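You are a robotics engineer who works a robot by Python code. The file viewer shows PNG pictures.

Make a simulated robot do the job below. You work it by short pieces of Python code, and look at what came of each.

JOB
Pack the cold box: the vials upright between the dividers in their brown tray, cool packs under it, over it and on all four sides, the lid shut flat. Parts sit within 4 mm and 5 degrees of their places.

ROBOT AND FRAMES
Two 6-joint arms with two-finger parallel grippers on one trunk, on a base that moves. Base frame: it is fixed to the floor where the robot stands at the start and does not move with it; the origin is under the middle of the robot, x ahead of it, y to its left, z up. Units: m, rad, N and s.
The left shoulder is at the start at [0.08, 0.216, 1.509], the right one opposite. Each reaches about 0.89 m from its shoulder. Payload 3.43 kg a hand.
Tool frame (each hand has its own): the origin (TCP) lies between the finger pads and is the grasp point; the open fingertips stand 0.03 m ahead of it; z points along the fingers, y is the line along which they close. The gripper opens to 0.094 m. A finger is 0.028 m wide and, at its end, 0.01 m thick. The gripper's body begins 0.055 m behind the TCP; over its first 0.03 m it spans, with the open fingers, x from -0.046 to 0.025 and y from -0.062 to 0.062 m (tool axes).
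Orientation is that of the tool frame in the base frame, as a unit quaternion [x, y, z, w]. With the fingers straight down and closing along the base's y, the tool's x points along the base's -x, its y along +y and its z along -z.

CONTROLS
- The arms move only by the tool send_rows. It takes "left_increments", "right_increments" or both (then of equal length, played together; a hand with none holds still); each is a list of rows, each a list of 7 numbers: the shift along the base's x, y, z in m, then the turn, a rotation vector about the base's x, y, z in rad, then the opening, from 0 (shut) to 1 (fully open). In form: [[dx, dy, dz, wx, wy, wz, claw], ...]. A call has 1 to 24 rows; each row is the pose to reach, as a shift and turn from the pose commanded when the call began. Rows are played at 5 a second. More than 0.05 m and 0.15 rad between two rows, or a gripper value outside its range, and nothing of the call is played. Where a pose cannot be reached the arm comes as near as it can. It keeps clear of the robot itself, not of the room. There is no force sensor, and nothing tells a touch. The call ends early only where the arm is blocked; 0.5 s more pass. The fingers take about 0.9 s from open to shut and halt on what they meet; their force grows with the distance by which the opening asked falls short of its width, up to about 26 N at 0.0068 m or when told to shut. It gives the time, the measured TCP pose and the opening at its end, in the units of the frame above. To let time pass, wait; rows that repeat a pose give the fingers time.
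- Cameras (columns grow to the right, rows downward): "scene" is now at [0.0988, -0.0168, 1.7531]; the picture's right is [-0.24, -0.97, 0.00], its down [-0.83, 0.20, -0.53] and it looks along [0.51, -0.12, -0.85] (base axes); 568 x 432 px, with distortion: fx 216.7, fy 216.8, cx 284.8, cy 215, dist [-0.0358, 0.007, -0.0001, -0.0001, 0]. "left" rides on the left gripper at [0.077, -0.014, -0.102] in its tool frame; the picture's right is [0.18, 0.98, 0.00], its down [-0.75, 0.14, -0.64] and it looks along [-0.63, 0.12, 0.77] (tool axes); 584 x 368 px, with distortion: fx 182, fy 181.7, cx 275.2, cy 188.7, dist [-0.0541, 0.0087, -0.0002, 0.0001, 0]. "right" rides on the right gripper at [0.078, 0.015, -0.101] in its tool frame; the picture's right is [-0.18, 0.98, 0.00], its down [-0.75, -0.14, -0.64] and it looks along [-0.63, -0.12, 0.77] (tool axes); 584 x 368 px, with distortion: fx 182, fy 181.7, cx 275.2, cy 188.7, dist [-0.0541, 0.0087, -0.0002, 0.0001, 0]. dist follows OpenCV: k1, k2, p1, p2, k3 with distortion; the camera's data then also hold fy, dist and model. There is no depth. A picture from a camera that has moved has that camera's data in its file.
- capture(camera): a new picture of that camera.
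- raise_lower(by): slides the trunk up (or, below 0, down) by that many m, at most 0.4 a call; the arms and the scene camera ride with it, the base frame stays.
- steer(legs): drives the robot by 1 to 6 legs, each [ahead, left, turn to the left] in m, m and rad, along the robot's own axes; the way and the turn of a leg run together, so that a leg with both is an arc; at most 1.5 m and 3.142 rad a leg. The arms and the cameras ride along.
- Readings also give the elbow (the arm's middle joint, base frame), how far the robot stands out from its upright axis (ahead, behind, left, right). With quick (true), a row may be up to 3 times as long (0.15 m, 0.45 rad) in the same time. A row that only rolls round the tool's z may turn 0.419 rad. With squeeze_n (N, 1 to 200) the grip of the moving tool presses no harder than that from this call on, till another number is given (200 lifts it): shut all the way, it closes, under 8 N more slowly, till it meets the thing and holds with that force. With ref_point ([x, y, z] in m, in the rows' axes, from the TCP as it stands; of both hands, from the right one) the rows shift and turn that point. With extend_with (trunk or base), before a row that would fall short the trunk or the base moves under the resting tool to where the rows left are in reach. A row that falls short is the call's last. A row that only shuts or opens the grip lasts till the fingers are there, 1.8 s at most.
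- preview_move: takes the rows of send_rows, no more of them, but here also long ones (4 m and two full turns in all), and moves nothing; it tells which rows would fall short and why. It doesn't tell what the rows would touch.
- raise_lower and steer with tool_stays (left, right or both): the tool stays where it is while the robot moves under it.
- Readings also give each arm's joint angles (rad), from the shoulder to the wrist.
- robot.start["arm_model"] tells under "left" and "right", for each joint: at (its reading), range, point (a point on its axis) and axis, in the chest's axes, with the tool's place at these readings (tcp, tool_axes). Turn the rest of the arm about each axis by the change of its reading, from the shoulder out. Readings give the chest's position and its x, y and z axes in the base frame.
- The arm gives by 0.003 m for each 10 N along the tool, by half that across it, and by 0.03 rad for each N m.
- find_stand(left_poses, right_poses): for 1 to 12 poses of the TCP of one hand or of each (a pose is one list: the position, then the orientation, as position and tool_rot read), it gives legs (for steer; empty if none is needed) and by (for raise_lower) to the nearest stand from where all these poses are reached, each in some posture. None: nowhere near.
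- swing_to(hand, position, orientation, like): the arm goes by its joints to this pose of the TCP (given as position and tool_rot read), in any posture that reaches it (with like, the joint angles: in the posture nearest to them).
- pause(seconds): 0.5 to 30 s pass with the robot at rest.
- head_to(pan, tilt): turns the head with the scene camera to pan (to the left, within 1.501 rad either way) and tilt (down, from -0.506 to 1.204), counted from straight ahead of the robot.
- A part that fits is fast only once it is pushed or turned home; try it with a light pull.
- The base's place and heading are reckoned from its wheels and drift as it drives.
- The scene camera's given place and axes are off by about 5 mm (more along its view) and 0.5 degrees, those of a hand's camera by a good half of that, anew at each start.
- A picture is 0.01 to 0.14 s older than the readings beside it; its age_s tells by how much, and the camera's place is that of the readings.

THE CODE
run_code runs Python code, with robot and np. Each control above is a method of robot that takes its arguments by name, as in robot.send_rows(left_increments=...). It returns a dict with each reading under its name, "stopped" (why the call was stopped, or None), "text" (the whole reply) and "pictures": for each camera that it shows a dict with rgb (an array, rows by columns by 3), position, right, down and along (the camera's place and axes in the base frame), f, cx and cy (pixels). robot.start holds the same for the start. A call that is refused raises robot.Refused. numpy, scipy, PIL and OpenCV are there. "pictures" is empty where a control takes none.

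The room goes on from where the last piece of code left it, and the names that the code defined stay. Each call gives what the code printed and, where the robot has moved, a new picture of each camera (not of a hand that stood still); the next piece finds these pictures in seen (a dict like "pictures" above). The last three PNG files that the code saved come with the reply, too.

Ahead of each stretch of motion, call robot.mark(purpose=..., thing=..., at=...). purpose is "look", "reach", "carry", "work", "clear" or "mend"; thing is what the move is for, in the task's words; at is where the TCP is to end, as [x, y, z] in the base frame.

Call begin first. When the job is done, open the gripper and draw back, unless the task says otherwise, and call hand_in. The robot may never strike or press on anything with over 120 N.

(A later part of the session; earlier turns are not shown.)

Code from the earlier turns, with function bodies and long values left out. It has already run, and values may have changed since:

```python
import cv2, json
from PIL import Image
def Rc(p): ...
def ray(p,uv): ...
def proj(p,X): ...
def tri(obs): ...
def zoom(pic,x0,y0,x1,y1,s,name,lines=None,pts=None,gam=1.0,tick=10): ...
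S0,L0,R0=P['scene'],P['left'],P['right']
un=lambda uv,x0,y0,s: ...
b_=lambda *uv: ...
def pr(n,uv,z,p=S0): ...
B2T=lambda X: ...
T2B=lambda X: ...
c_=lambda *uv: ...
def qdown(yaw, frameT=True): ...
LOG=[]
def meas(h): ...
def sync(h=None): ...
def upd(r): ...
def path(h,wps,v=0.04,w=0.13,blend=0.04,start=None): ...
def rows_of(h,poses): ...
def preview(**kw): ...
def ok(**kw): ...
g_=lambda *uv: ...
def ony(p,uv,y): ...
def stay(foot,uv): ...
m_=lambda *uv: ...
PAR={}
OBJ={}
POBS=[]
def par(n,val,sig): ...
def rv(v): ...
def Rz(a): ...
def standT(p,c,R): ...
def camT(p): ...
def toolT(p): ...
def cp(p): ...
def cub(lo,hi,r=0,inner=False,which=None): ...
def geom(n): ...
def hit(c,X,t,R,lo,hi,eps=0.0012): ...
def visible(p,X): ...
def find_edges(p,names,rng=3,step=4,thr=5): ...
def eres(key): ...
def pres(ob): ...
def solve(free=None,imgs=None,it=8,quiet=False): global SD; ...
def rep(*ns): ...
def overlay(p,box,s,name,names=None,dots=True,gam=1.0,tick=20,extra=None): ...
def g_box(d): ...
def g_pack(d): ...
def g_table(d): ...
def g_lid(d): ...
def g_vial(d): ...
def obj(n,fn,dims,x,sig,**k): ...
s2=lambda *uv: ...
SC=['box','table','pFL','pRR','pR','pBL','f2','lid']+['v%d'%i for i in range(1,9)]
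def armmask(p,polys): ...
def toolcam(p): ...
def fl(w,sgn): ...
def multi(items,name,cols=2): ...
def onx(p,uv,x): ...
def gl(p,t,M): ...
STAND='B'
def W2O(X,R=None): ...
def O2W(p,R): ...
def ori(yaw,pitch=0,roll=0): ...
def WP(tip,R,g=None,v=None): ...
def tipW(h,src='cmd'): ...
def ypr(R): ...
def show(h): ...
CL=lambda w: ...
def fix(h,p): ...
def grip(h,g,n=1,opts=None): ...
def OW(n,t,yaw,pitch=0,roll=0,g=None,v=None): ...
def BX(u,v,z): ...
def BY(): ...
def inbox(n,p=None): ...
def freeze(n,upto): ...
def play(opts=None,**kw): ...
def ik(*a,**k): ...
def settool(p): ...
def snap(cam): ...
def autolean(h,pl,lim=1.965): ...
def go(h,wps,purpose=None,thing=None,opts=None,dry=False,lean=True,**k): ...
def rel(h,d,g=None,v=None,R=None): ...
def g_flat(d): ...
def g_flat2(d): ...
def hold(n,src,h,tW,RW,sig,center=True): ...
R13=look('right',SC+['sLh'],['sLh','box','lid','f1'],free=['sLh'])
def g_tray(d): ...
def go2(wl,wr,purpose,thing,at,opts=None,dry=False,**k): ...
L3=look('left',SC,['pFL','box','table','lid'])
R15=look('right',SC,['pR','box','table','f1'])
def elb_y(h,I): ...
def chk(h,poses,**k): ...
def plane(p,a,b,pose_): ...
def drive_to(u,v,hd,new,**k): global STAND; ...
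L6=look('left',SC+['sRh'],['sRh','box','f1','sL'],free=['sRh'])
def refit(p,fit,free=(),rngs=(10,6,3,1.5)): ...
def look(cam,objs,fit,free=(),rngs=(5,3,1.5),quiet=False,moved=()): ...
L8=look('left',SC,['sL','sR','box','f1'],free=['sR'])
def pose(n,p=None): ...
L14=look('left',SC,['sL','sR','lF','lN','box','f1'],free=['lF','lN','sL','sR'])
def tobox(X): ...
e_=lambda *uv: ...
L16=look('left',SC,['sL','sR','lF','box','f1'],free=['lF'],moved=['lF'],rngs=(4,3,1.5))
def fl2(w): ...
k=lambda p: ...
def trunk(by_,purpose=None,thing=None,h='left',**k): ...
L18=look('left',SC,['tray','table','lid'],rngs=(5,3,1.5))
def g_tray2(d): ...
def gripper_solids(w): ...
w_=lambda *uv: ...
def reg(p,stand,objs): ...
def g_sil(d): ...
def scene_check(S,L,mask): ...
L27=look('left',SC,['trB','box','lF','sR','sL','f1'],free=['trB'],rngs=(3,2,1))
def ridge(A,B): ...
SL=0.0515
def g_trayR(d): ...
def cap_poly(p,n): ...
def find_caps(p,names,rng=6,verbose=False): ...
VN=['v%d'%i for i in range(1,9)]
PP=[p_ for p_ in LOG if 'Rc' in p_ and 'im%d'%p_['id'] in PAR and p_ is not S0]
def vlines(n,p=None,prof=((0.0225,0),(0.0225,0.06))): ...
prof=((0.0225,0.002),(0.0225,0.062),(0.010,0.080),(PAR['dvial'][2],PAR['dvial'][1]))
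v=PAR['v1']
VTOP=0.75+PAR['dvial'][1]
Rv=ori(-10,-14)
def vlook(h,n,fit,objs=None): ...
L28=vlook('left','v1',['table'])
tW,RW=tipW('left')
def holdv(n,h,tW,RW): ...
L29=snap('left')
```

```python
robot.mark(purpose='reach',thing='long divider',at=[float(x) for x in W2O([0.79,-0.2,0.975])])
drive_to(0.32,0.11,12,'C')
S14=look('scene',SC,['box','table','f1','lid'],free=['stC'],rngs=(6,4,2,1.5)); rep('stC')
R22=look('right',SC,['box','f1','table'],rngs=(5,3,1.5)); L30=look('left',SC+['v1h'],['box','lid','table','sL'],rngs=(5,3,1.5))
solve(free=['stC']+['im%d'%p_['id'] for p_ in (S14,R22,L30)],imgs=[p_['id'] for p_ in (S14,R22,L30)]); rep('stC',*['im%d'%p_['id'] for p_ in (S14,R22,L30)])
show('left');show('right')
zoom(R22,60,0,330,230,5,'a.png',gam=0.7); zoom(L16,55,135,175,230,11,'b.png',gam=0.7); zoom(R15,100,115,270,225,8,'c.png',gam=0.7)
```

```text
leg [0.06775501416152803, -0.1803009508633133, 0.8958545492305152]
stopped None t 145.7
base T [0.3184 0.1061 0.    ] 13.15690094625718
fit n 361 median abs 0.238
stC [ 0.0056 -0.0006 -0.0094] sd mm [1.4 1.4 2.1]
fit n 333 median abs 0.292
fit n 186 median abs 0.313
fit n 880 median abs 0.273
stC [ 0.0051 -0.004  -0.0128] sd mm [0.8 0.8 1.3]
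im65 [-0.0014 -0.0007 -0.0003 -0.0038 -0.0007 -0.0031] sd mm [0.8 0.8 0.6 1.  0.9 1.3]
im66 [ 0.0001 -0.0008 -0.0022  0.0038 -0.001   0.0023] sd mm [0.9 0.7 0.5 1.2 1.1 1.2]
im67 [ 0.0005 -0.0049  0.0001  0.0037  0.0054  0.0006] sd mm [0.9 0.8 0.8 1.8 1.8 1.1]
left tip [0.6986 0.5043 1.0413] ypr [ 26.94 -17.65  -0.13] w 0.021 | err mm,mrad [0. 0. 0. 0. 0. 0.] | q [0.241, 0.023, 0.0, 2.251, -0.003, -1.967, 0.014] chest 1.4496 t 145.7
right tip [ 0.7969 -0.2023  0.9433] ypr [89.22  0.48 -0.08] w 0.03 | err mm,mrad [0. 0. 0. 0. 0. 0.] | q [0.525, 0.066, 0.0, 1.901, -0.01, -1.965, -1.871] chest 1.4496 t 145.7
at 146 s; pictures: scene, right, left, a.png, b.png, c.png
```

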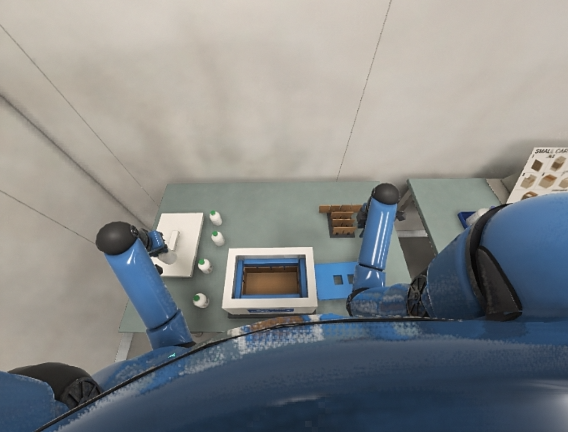

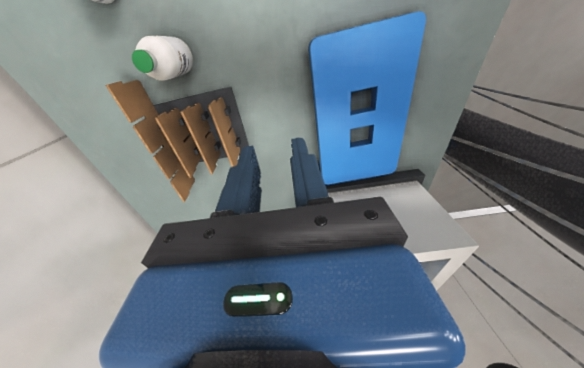

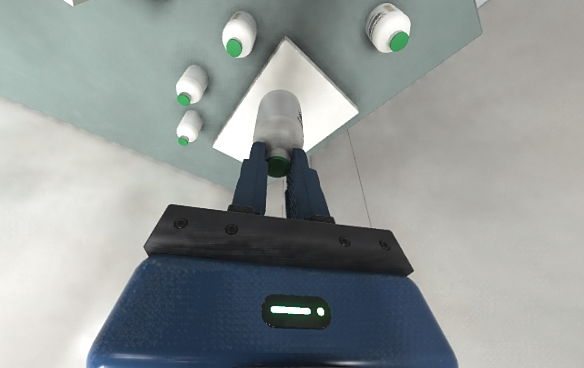

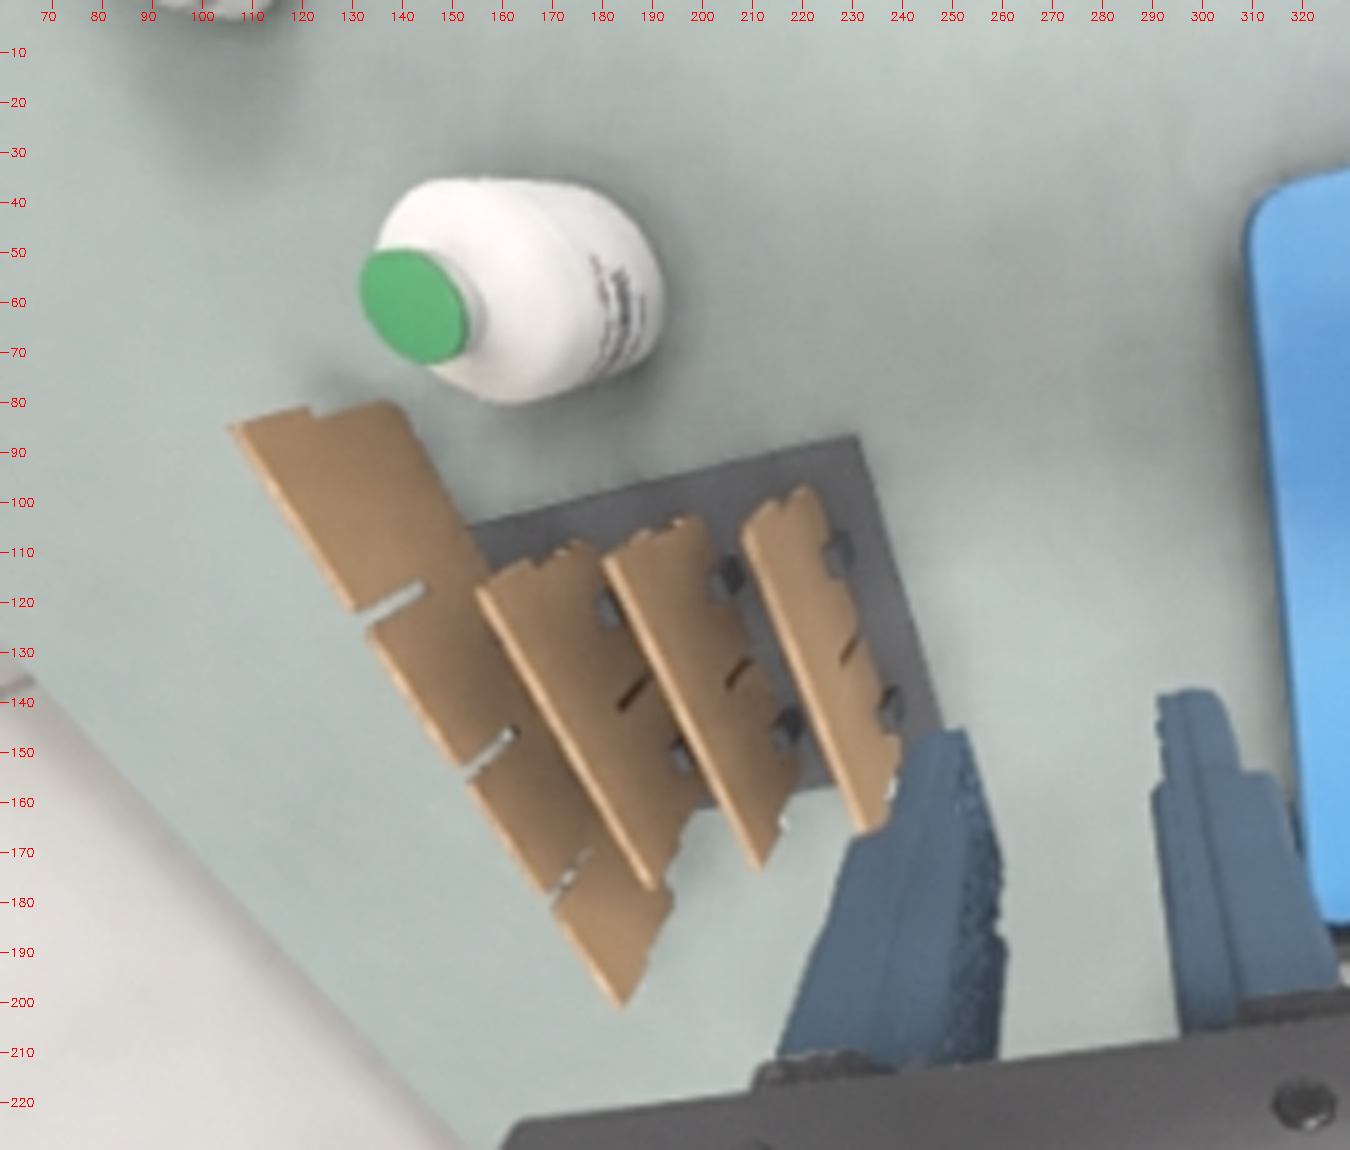

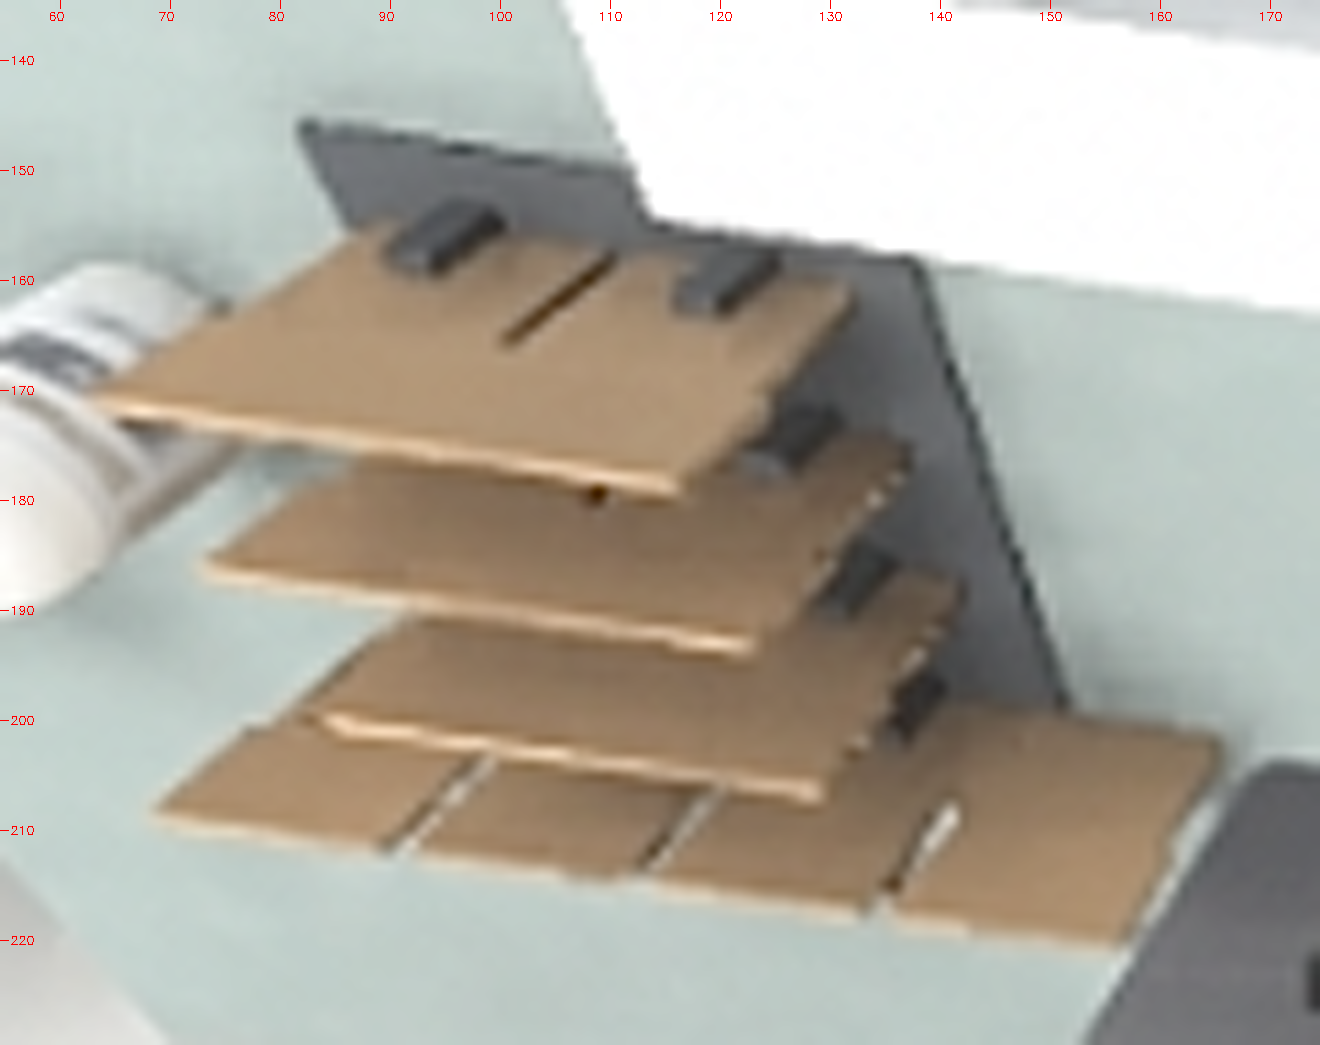

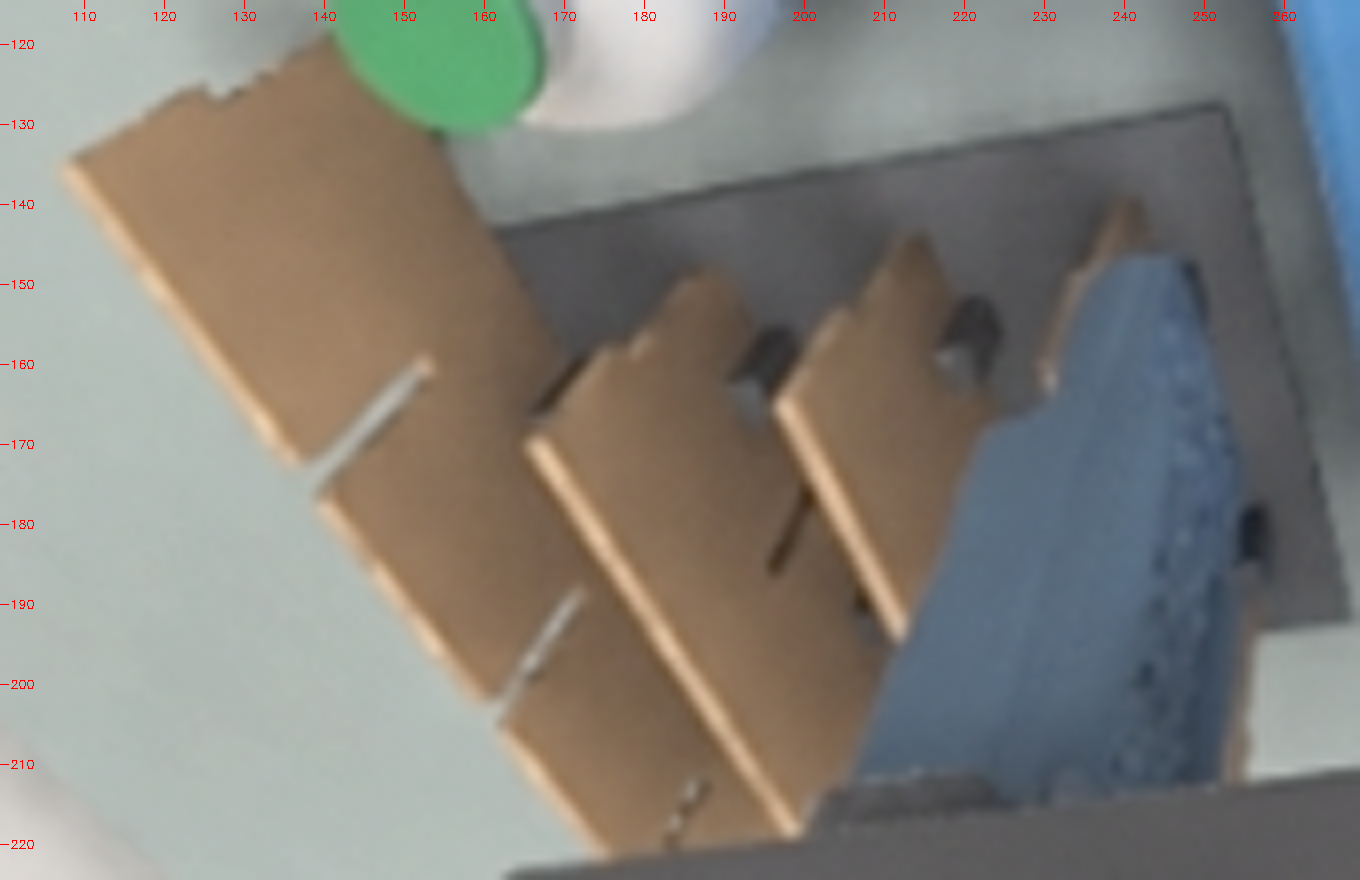

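```python
find_caps(R22,VN); find_caps(L30,VN); find_caps(S14,VN,rng=3)
solve(free=['stC']+['im%d'%p_['id'] for p_ in (S14,R22,L30)],imgs=[p_['id'] for p_ in (S14,R22,L30)]); rep('stC',*['im%d'%p_['id'] for p_ in (S14,R22,L30)])
A=lambda *uv:(cp(R22),un(uv,60,0,5)); Bq=lambda *uv:(cp(L16),un(uv,55,135,11)); C=lambda *uv:(cp(R15),un(uv,100,115,8))
for n,o in dict(Ltm=[A(231,428),C(65,165),Bq(156,810)],Ltp=[A(623,1008),Bq(1122,945)],Lear=[A(310,408),C(202,86),Bq(248,730)],Lslot1b=[A(425,585),C(430,365)],Lslot1t=[A(362,622),C(308,482),Bq(395,856)],
  s3m=[A(480,592),C(535,442),Bq(310,716)],s3p=[A(653,888),C(795,833),Bq(822,795)],s2m=[A(607,560),C(783,402),Bq(200,568)],s2p=[A(762,870),Bq(757,648)],s1m=[A(745,533),Bq(92,402)],s1p=[A(863,832),Bq(683,488)],
  s1slot=[A(842,663),Bq(507,345)],s1bot=[A(808,485),Bq(385,218)],s3slot=[A(620,709),C(772,573)],rack=[A(857,436),C(1225,103),Bq(300,120)]).items(): print(n,*tri(o))
def onu(p,uv,u):
    d=ray(p,uv); return p['position']+d*(u-p['position'][0])/d[0]
for uv in [(231,428),(310,408),(316,418),(385,401),(403,411)]: print(onu(*A(*uv),1.0025))
for uv in [(1225,738),(1210,733),(1175,838),(1163,838)]: print(onu(*Bq(*uv),1.0025))
```

```text
fit n 898 median abs 0.298
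stC [ 0.004  -0.0035 -0.0111] sd mm [0.8 0.8 1.3]
im65 [-0.0013 -0.0008  0.0003 -0.0031  0.0002 -0.0024] sd mm [0.8 0.8 0.6 1.  0.9 1.2]
im66 [-0.0005 -0.0008 -0.0019  0.0045  0.0001  0.0004] sd mm [0.9 0.7 0.5 1.1 1.  1.2]
im67 [ 0.0014 -0.0063 -0.0002  0.0007  0.0009  0.0013] sd mm [0.9 0.7 0.7 1.7 1.7 1.1]
Ltm [ 1.0011 -0.2832  0.8217] [ 1.1  0.1 -0.6 -0.3 -0.1  0.9]
Ltp [ 1.0034 -0.075   0.8193] [ 0.1 -0.1  0.   0.1]
Lear [ 0.9987 -0.2832  0.7957] [ 0.2  0.2 -0.2 -0.2 -0.1  0. ]
Lslot1b [ 0.9976 -0.2319  0.7916] [ 1.1 -0.2 -1.   0.2]
Lslot1t [ 1.0007 -0.231   0.8223] [ 0.4  0.3 -0.5 -0.2 -0.1 -0.2]
s3m [ 0.9617 -0.231   0.8212] [ 0.6  0.2 -0.3 -0.3 -0.1  0.5]
s3p [ 0.9671 -0.129   0.8152] [-1.8 -2.5  1.2  2.3  0.9 -0.8]
s2m [ 0.9209 -0.2314  0.8221] [ 0.6  0.1 -0.4 -0.2 -0.1  0.4]
s2p [ 0.9222 -0.1258  0.8202] [-0.1  0.1 -0.  -0.1]
s1m [ 0.8814 -0.2303  0.8218] [ 0.2 -0.1  0.1  0.3]
s1p [ 0.8857 -0.1301  0.8152] [-0.5  0.4 -0.1 -0.7]
s1slot [ 0.8803 -0.1792  0.789 ] [-0.2  0.1 -0.  -0.3]
s1bot [ 0.8808 -0.2281  0.7559] [ 0.3 -0.2  0.1  0.5]
s3slot [ 0.9569 -0.1813  0.7939] [ 0.3 -0.1 -0.2  0.1]
rack [ 0.8608 -0.238   0.7537] [ 0.4  0.  -0.1 -0.1 -0.   0.3]
[ 1.0025 -0.2837  0.8216]
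[ 1.0025 -0.2836  0.7908]
[ 1.0025 -0.281   0.7909]
[ 1.0025 -0.2806  0.7583]
[ 1.0025 -0.2768  0.7526]
[ 1.0025 -0.0815  0.7547]
[ 1.0025 -0.0856  0.7537]
[ 1.0025 -0.078   0.7878]
[ 1.0025 -0.0806  0.7882]
at 146 s; pictures: none, as the robot has not moved
```

```python
def g_div(slots):
    def fn(d):
        a,b,h,e,t=d; E=[]
        ys=[-a]+[y+s for y in slots for s in (-.004,.004)]+[a]
        for i in range(0,len(ys),2): E.append(ridge([0,ys[i],h],[0,ys[i+1],h]))
        E+=cub([-t/2,-a,h-e],[t/2,a,h],0.0002,which=['vert'])+cub([-t/2,-b,0.004],[t/2,b,h-e],0.0002,which=['vert'])
        E+=[x for x in cub([-t/2,-b+.004,0],[t/2,b-.004,h],0.0002,which=['bot']) if abs(x[0][1]-x[1][1])>0.01]
        return E,[([-t/2,-b,0],[t/2,b,h]),([-t/2,-a,h-e],[t/2,a,h])]
    return fn
g_dL=g_div([-SL,0,SL]); g_dS=g_div([])
par('ddL',[0.1042,0.1005,0.067,0.027,0.003],[.002,.002,.002,0,0]); par('ddS',[0.053,0.0495,0.067,0.027,0.003],[.002,.002,.002,0,0])
DS=[.004,.004,.0015,.02,0,.02]
obj('dL',g_dL,'ddL',[1.001,-0.179,0.754,0,0,0],DS)
for i,u in ((1,0.881),(2,0.921),(3,0.961)): obj('d%d'%i,g_dS,'ddS',[u,-0.179,0.754,0,0,0],DS)
DN=['dL','d1','d2','d3']; SC+=DN; DP=[R15,R22,L16,L14,L8,L6]
for p_ in DP: p_['objs']+=DN
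for rng in (2,1.5,1.2):
    for p_ in DP: find_edges(p_,DN,rng=rng,step=3)
    solve(free=DN+['ddL','ddS'],imgs=[p_['id'] for p_ in DP])
rep('ddL','ddS',*DN)
fix('right',R22); fix('left',L30)
d=PAR['dL']; Rd=ori(np.degrees(d[3])+90); gp=lambda n,y,dz:pose(n)[0]+pose(n)[1]@np.array([0,y,PAR[OBJ[n]['dims']][2]+dz])
go('right',[WP(gp('dL',-0.026,0.025+0.08),Rd,CL(0.02))],'reach','long divider')
trunk(-0.08,'reach','long divider','right')
R23=look('right',SC,DN+['f1','table'],rngs=(4,2.5,1.5)); find_caps(R23,VN)
solve(free=DN+['ddL','ddS','im%d'%R23['id']],imgs=[p_['id'] for p_ in DP+[R23]]); rep('ddL','ddS','dL','im%d'%R23['id'])
t,M=toolT(R23); print('grip point in tool',(gp('dL',-0.026,0)-t)@M)
overlay(R23,(200,0,450,220),5.5,'a.png',gam=0.8)
```

```text
fit n 690 median abs 0.319
fit n 671 median abs 0.304
fit n 657 median abs 0.284
ddL [0.1038 0.1007 0.0666 0.027  0.003 ] sd mm [0.2 0.2 0.7 0.  0. ]
ddS [0.0528 0.0488 0.0655 0.027  0.003 ] sd mm [0.1 0.2 0.5 0.  0. ]
dL [ 1.002  -0.1796  0.7563 -0.0145  0.     -0.0114] sd mm [0.4 0.2 0.6 1.7 0.  9.3]
d1 [ 0.8812 -0.1794  0.7563 -0.0015  0.     -0.0035] sd mm [0.2 0.2 0.5 2.9 0.  5.7]
d2 [ 0.9217 -0.179   0.7556 -0.0117  0.      0.0013] sd mm [0.3 0.2 0.5 3.3 0.  6.8]
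d3 [ 0.9615 -0.1799  0.7568 -0.0163  0.     -0.01  ] sd mm [0.3 0.2 0.5 3.9 0.  7.3]
fix right [ 0.1 -1.9  0.5] [-0.13  0.34  0.18]
fix left [-2.4 -1.8 -4.6] [-0.23  0.03  0.11]
chk right n 7 reach 0.049 bend 1.947 roll 1.77 1.86 elbow z 1.094 elbow y 0.256
PREVIEW every row is in reach
right tip [ 0.9979 -0.2016  0.9283] ypr [89.16 -0.23  0.12] w 0.0201 | err mm,mrad [-1.7  3.9  0.4  4.   2.  -0.2] | q [0.422, 0.646, 0.0, 0.979, 0.003, -1.627, -1.766] chest 1.4496 t 148.8
trunk -0.0809 None t 150.3
left tip [0.6999 0.5038 0.9609] ypr [ 27.04 -17.65  -0.13] w 0.021 | err mm,mrad [ 5.4  0.7  4.2 -1.5 -1.3  3.4] | q [0.243, 0.024, 0.0, 2.251, -0.003, -1.967, 0.014] chest 1.3687 t 150.3
right tip [ 1.0011 -0.201   0.8482] ypr [89.16 -0.32  0.05] w 0.0201 | err mm,mrad [ 1.5  4.6  0.3  5.6  0.8 -0.2] | q [0.421, 0.646, 0.0, 0.981, 0.003, -1.628, -1.765] chest 1.3687 t 150.3
fit n 375 median abs 0.27
fit n 1032 median abs 0.261
ddL [0.1038 0.1007 0.0664 0.027  0.003 ] sd mm [0.3 0.2 0.4 0.  0. ]
ddS [0.0528 0.0491 0.0656 0.027  0.003 ] sd mm [0.1 0.1 0.3 0.  0. ]
dL [ 1.0018 -0.1797  0.7562 -0.0116  0.     -0.0067] sd mm [0.2 0.2 0.4 1.4 0.  3.4]
im68 [-0.0001 -0.0025 -0.0016  0.0018  0.001  -0.0006] sd mm [0.2 0.3 0.2 1.1 0.6 0.6]
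grip point in tool [ 0.0013 -0.0014  0.0547]
at 150 s; pictures: scene, right, left, a.png
```

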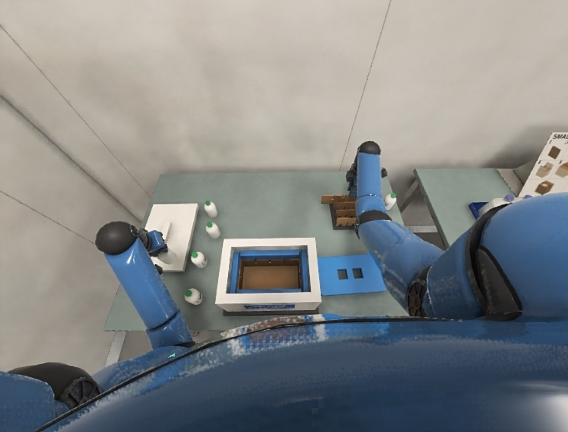

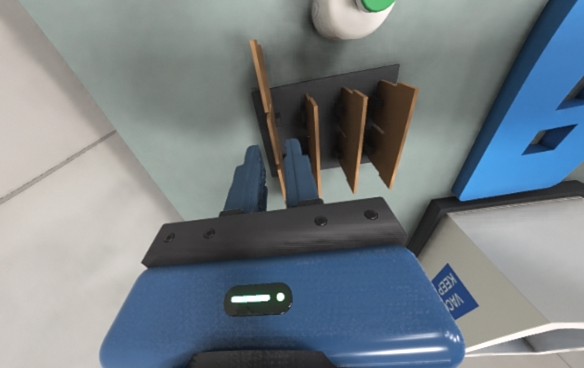

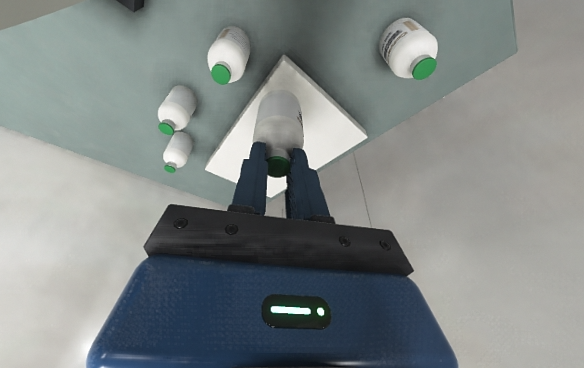

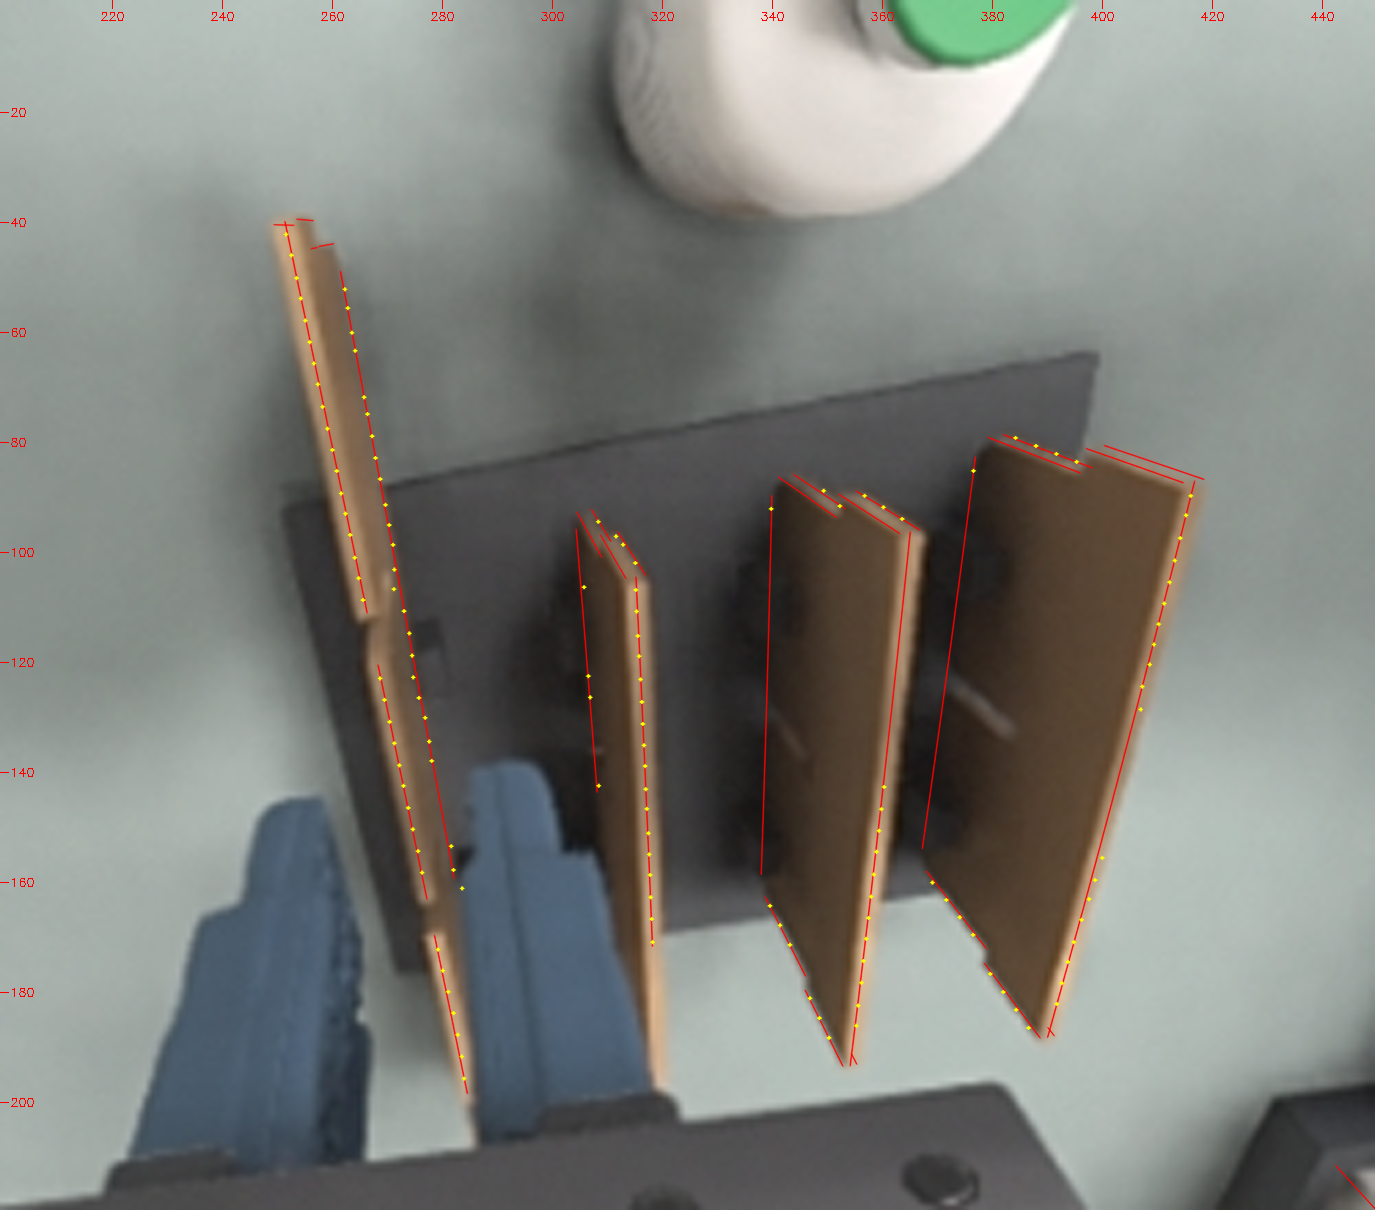

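```python
import inspect
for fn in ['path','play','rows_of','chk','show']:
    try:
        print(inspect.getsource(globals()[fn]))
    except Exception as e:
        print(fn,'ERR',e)
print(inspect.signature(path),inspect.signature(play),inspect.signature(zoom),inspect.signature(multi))
rep('dL','ddL','d1','d2','d3','ddS','trB','box','f1','lid')
print(PAR[OBJ['trB']['dims']],PAR[OBJ['lid']['dims']],PAR['dvial'])
show('right');show('left')
print(tipW('right')[0],ypr(tipW('right')[1]))
overlay(R23,(150,60,450,330),4,'a.png',dots=False)
Image.fromarray(R23['rgb']).resize((1168,736),Image.LANCZOS).save('b.png')
```

```text
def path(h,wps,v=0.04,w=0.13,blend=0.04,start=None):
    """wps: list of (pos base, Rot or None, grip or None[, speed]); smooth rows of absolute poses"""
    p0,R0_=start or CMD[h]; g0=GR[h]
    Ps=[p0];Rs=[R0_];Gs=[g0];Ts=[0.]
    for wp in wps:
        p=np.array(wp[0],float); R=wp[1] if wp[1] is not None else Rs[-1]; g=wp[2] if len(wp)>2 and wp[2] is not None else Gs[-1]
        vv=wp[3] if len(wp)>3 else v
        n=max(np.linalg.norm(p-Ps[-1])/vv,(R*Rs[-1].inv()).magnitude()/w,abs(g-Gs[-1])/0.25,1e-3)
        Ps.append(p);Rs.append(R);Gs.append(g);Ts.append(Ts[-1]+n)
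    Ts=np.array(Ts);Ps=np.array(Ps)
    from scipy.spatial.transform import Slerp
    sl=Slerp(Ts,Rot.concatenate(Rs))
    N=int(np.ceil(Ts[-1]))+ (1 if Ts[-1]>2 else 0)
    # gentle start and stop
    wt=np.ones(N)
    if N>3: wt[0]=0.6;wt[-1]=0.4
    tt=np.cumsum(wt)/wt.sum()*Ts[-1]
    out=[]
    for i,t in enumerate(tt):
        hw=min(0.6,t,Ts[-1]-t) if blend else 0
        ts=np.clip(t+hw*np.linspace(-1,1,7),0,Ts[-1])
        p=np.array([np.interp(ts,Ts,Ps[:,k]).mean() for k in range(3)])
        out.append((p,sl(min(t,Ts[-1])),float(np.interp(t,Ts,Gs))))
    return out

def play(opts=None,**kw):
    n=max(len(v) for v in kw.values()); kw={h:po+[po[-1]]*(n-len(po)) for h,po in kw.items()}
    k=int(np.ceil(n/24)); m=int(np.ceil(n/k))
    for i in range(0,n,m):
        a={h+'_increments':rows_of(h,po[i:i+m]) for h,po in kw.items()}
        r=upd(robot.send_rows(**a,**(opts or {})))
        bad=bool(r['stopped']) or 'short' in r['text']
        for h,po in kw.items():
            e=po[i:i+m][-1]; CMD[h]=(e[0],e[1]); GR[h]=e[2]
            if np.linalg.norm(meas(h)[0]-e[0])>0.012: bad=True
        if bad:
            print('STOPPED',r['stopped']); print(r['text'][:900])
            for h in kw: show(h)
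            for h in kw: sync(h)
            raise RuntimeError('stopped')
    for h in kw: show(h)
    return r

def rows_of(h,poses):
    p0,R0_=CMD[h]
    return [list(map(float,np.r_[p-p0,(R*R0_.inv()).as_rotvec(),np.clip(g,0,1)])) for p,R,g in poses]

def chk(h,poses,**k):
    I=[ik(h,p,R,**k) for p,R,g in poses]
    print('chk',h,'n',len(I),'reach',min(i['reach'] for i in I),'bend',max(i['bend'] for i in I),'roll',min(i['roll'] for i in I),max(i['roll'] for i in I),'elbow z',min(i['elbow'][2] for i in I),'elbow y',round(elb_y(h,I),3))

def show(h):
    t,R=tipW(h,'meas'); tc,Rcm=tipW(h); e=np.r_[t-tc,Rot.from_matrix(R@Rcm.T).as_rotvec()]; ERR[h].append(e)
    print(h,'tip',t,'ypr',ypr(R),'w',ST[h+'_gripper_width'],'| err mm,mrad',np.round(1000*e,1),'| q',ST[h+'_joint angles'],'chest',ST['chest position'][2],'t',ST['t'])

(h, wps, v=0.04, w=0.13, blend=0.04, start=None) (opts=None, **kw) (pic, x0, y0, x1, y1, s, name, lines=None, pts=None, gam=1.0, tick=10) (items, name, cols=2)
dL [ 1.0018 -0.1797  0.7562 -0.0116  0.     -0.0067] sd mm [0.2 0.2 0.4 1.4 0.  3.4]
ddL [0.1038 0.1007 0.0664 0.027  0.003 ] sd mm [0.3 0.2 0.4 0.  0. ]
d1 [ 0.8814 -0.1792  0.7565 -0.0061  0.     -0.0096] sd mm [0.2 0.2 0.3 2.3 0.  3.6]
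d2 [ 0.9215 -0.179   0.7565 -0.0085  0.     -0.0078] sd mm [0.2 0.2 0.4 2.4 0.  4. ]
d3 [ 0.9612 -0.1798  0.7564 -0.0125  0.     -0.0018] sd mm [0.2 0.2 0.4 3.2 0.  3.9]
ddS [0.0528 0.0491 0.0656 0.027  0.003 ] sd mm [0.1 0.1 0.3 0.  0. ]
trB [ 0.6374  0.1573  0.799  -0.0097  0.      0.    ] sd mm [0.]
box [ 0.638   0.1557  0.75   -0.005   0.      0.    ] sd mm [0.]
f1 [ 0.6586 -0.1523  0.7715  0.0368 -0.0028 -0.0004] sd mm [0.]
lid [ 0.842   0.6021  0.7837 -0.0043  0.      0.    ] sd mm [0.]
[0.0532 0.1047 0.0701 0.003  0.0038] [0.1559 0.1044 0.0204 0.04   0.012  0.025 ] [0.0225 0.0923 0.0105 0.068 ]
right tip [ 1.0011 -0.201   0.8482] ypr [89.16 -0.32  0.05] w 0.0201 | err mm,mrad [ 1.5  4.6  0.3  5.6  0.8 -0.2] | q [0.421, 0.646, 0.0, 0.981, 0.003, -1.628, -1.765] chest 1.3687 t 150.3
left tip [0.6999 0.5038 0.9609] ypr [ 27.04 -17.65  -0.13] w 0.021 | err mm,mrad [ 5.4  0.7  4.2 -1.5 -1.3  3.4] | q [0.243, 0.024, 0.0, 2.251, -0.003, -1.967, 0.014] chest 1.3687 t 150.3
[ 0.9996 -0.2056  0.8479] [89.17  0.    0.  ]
at 150 s; pictures: a.png, b.png
```

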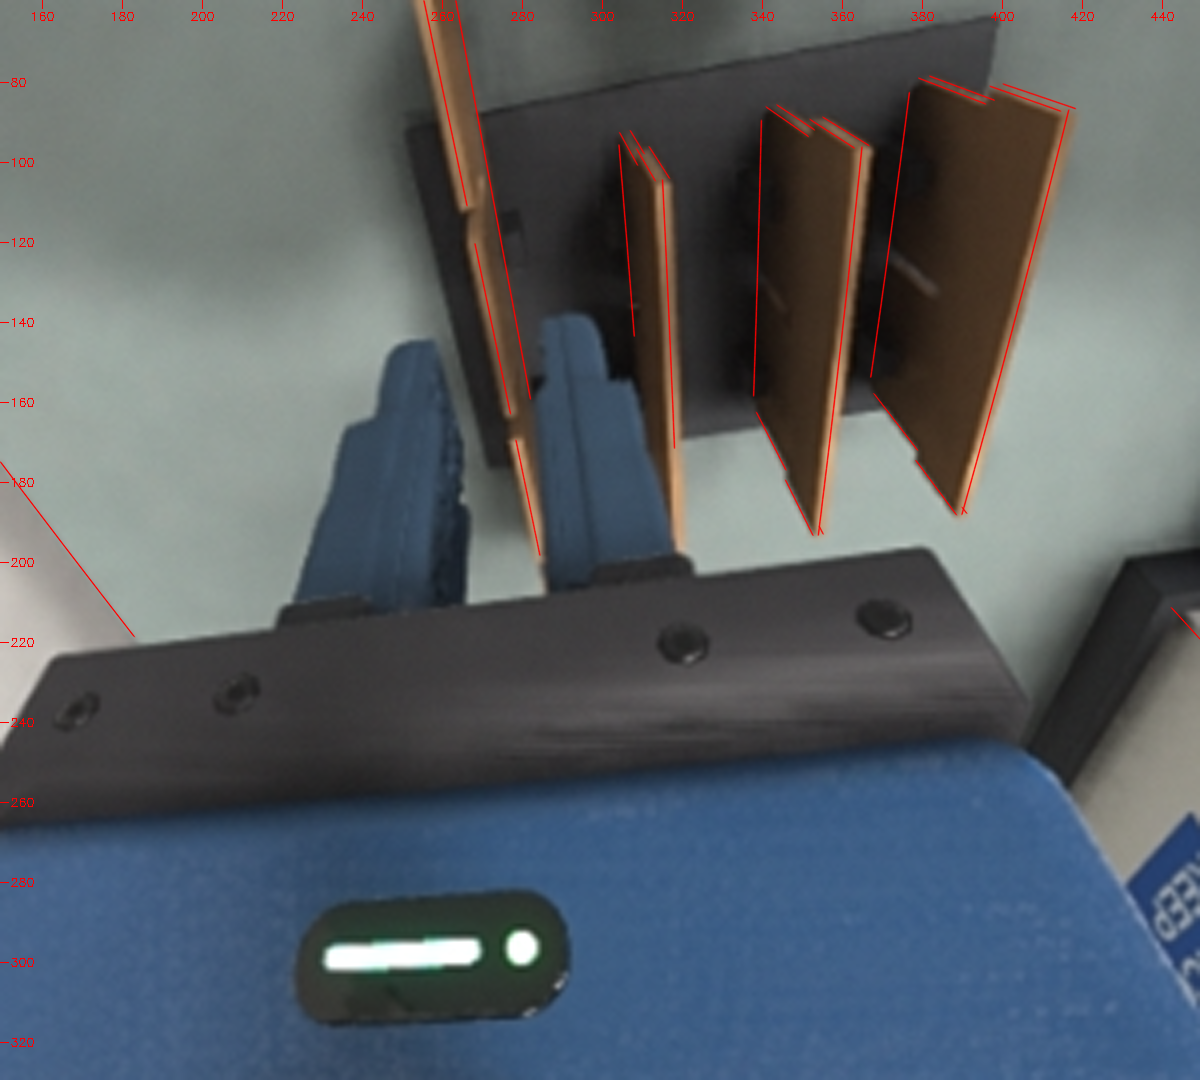

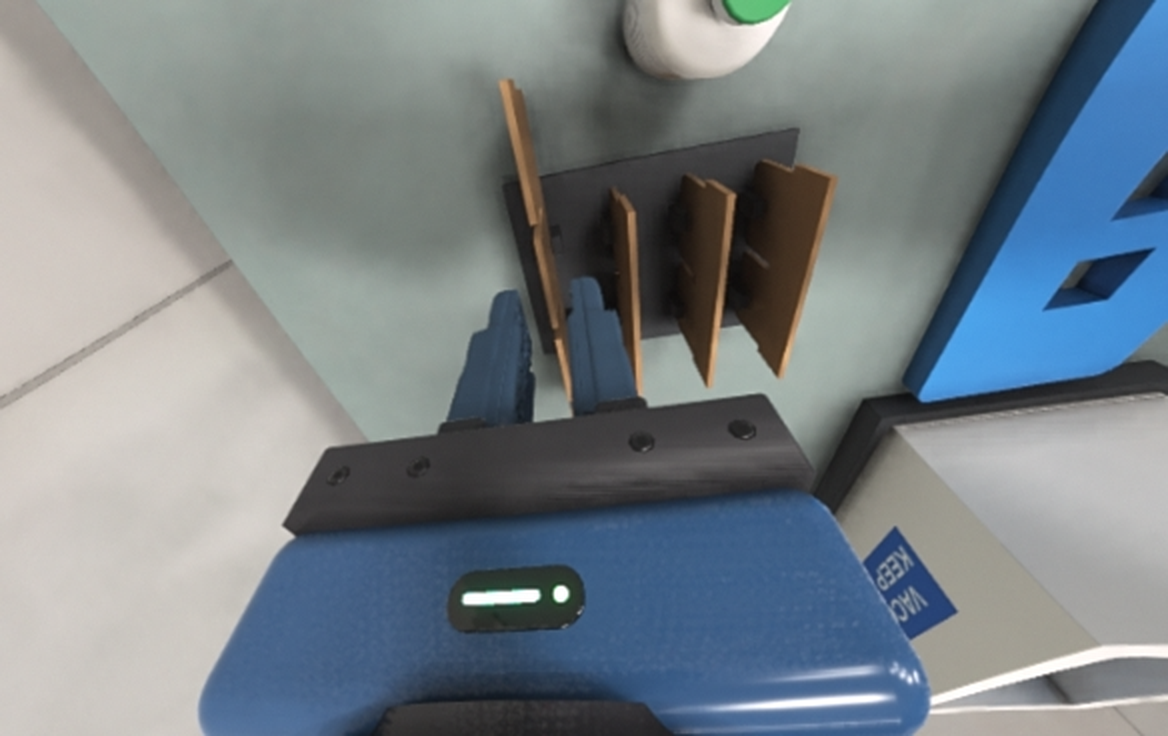

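```python
fix('right',R23)
Rd=ori(np.degrees(PAR['dL'][3])+90)
go('right',[WP(gp('dL',-0.026,-0.016),Rd,None,0.02)],'reach','long divider')
tW,RW=tipW('right')
grip('right',0)
hold('dLh','dL','right',tW,RW,[.002,.0005,.002,.005,.01,.02])
R24=look('right',SC+['dLh'],['d1','d2','d3','f1','dLh'],free=['dLh'])
rep('dLh'); print(toolT(R24)[0]+0.03*toolT(R24)[1][:,2],ypr(toolT(R24)[1]),pose('dLh',R24)[0])
overlay(R24,(150,0,450,270),4,'a.png',dots=False)
```

```text
fix right [-0.   1.2 -0.5] [ 0.1  -0.12 -0.1 ]
chk right n 4 reach 0.028 bend 1.597 roll 1.77 1.77 elbow z 1.103 elbow y 0.319
PREVIEW every row is in reach
right tip [ 1.0015 -0.2033  0.8059] ypr [89.16 -0.23  0.12] w 0.0201 | err mm,mrad [ 0.4  2.4 -0.8  4.   2.  -3.1] | q [0.424, 0.684, 0.0, 0.784, 0.003, -1.468, -1.768] chest 1.3687 t 151.4
right tip [ 1.0014 -0.2032  0.8058] ypr [89.25 -0.23  0.12] w 0.0017 | err mm,mrad [ 0.2  2.4 -0.9  4.   2.  -1.5] | q [0.422, 0.684, 0.0, 0.78, 0.003, -1.466, -1.768] chest 1.3687 t 152.2
dLh [-0.026   0.      0.0804]
fit n 276 median abs 0.25
dLh [-0.026  -0.0005  0.0798 -0.0019  0.0005  0.0018] sd mm [ 2.   0.3  1.9  3.2  3.3 18.5]
[ 1.0018 -0.2091  0.8059] [89.04 -0.16  0.03] [ 1.0028 -0.183   0.7561]
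at 152 s; pictures: scene, right, a.png
```

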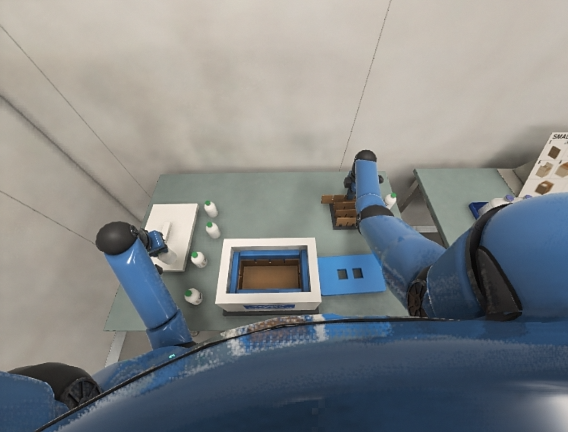

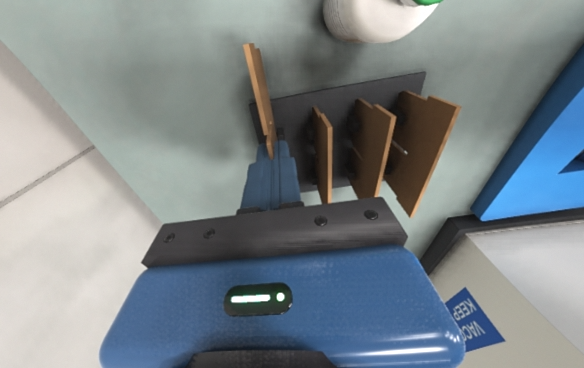

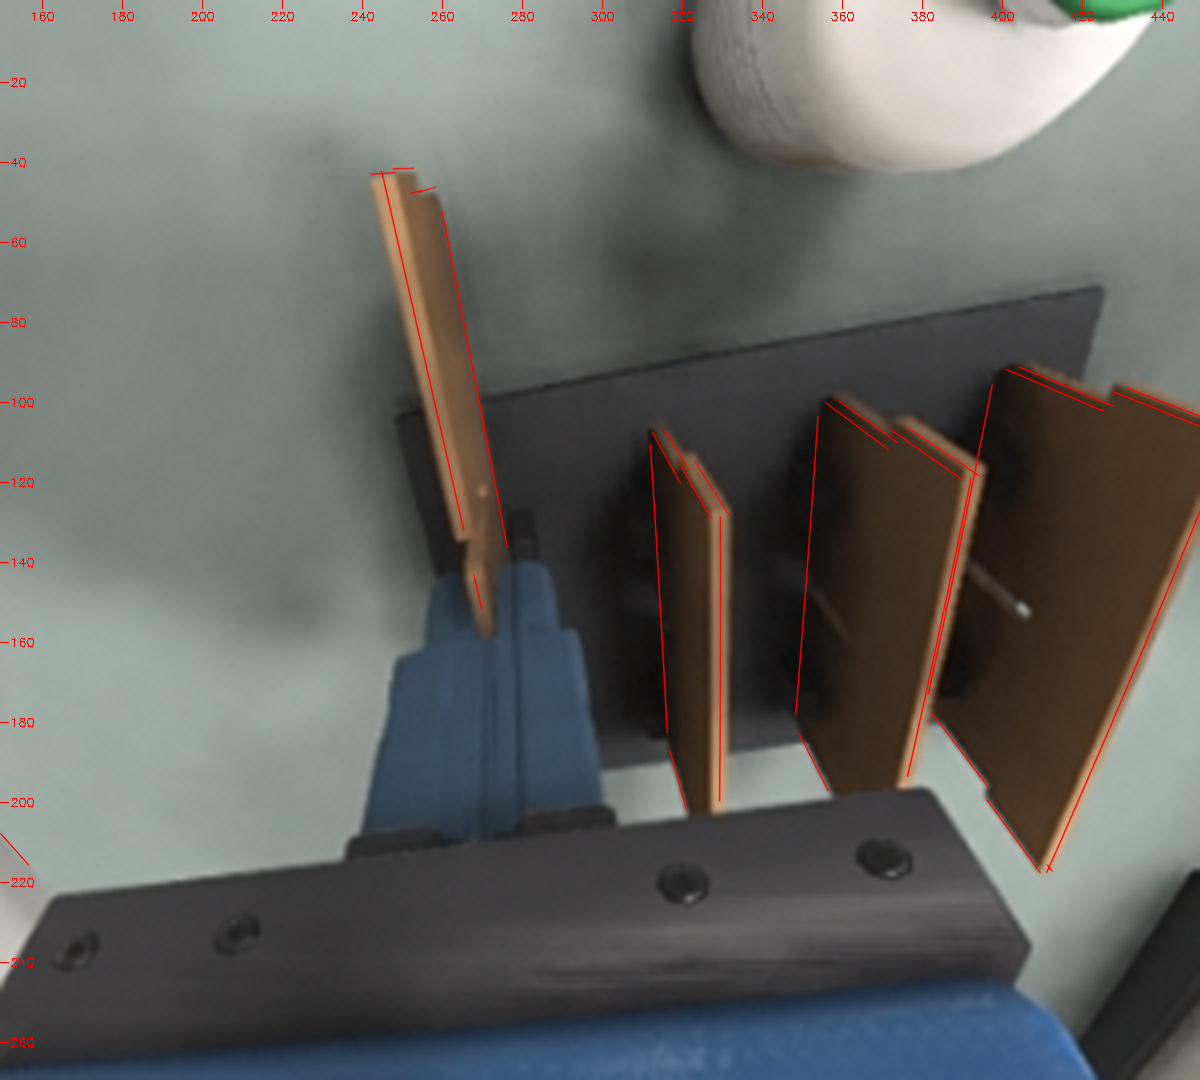

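```python
refit(R24,['d1','d2','d3','f1','box'],rngs=(6,4,3,1.5))
print(toolT(R24)[0]+0.03*toolT(R24)[1][:,2],ypr(toolT(R24)[1]),pose('dLh',R24)[0],PAR['im%d'%R24['id']])
q=cp(R24); print(type(q))
t,M=pose('dLh',R24); a,b,h,e,th=PAR['ddL']
pts=[t+M@np.array(x) for x in ([-.0015,-a,h],[.0015,-a,h],[.0015,-a,h-e],[-.0015,-a,h-e],[-.0015,-b,0],[-.0015,-0.0515-.003,h],[.0015,-0.0515-.003,h],[-.0015,-0.0515+.003,h],[.0015,-0.0515+.003,h])]
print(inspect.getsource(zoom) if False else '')
uv=np.array([proj(q,x) for x in pts]).reshape(-1,2); print(uv)
zoom(R24,225,25,305,165,8,'a.png',pts=uv)
overlay(R24,(150,0,450,270),4,'b.png',dots=False)
```

```text
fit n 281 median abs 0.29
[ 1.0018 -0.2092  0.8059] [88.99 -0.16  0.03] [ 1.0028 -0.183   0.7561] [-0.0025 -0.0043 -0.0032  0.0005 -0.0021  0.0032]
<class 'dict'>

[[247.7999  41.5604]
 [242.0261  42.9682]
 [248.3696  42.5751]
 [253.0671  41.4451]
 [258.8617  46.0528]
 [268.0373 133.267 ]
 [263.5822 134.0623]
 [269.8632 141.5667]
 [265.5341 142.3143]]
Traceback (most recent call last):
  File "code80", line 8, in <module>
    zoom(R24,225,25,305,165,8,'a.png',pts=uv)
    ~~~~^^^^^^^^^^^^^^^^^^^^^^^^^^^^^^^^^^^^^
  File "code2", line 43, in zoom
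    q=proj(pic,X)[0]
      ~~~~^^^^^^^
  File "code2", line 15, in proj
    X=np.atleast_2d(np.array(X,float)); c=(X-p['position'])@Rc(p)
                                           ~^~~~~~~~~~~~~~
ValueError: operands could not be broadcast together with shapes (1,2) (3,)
at 152 s; pictures: none, as the robot has not moved
```

```python
zoom(q,225,25,305,165,8,'a.png',pts=pts)
overlay(R24,(280,60,500,250),5,'b.png',dots=True)
```

```text
at 152 s; pictures: a.png, b.png
```

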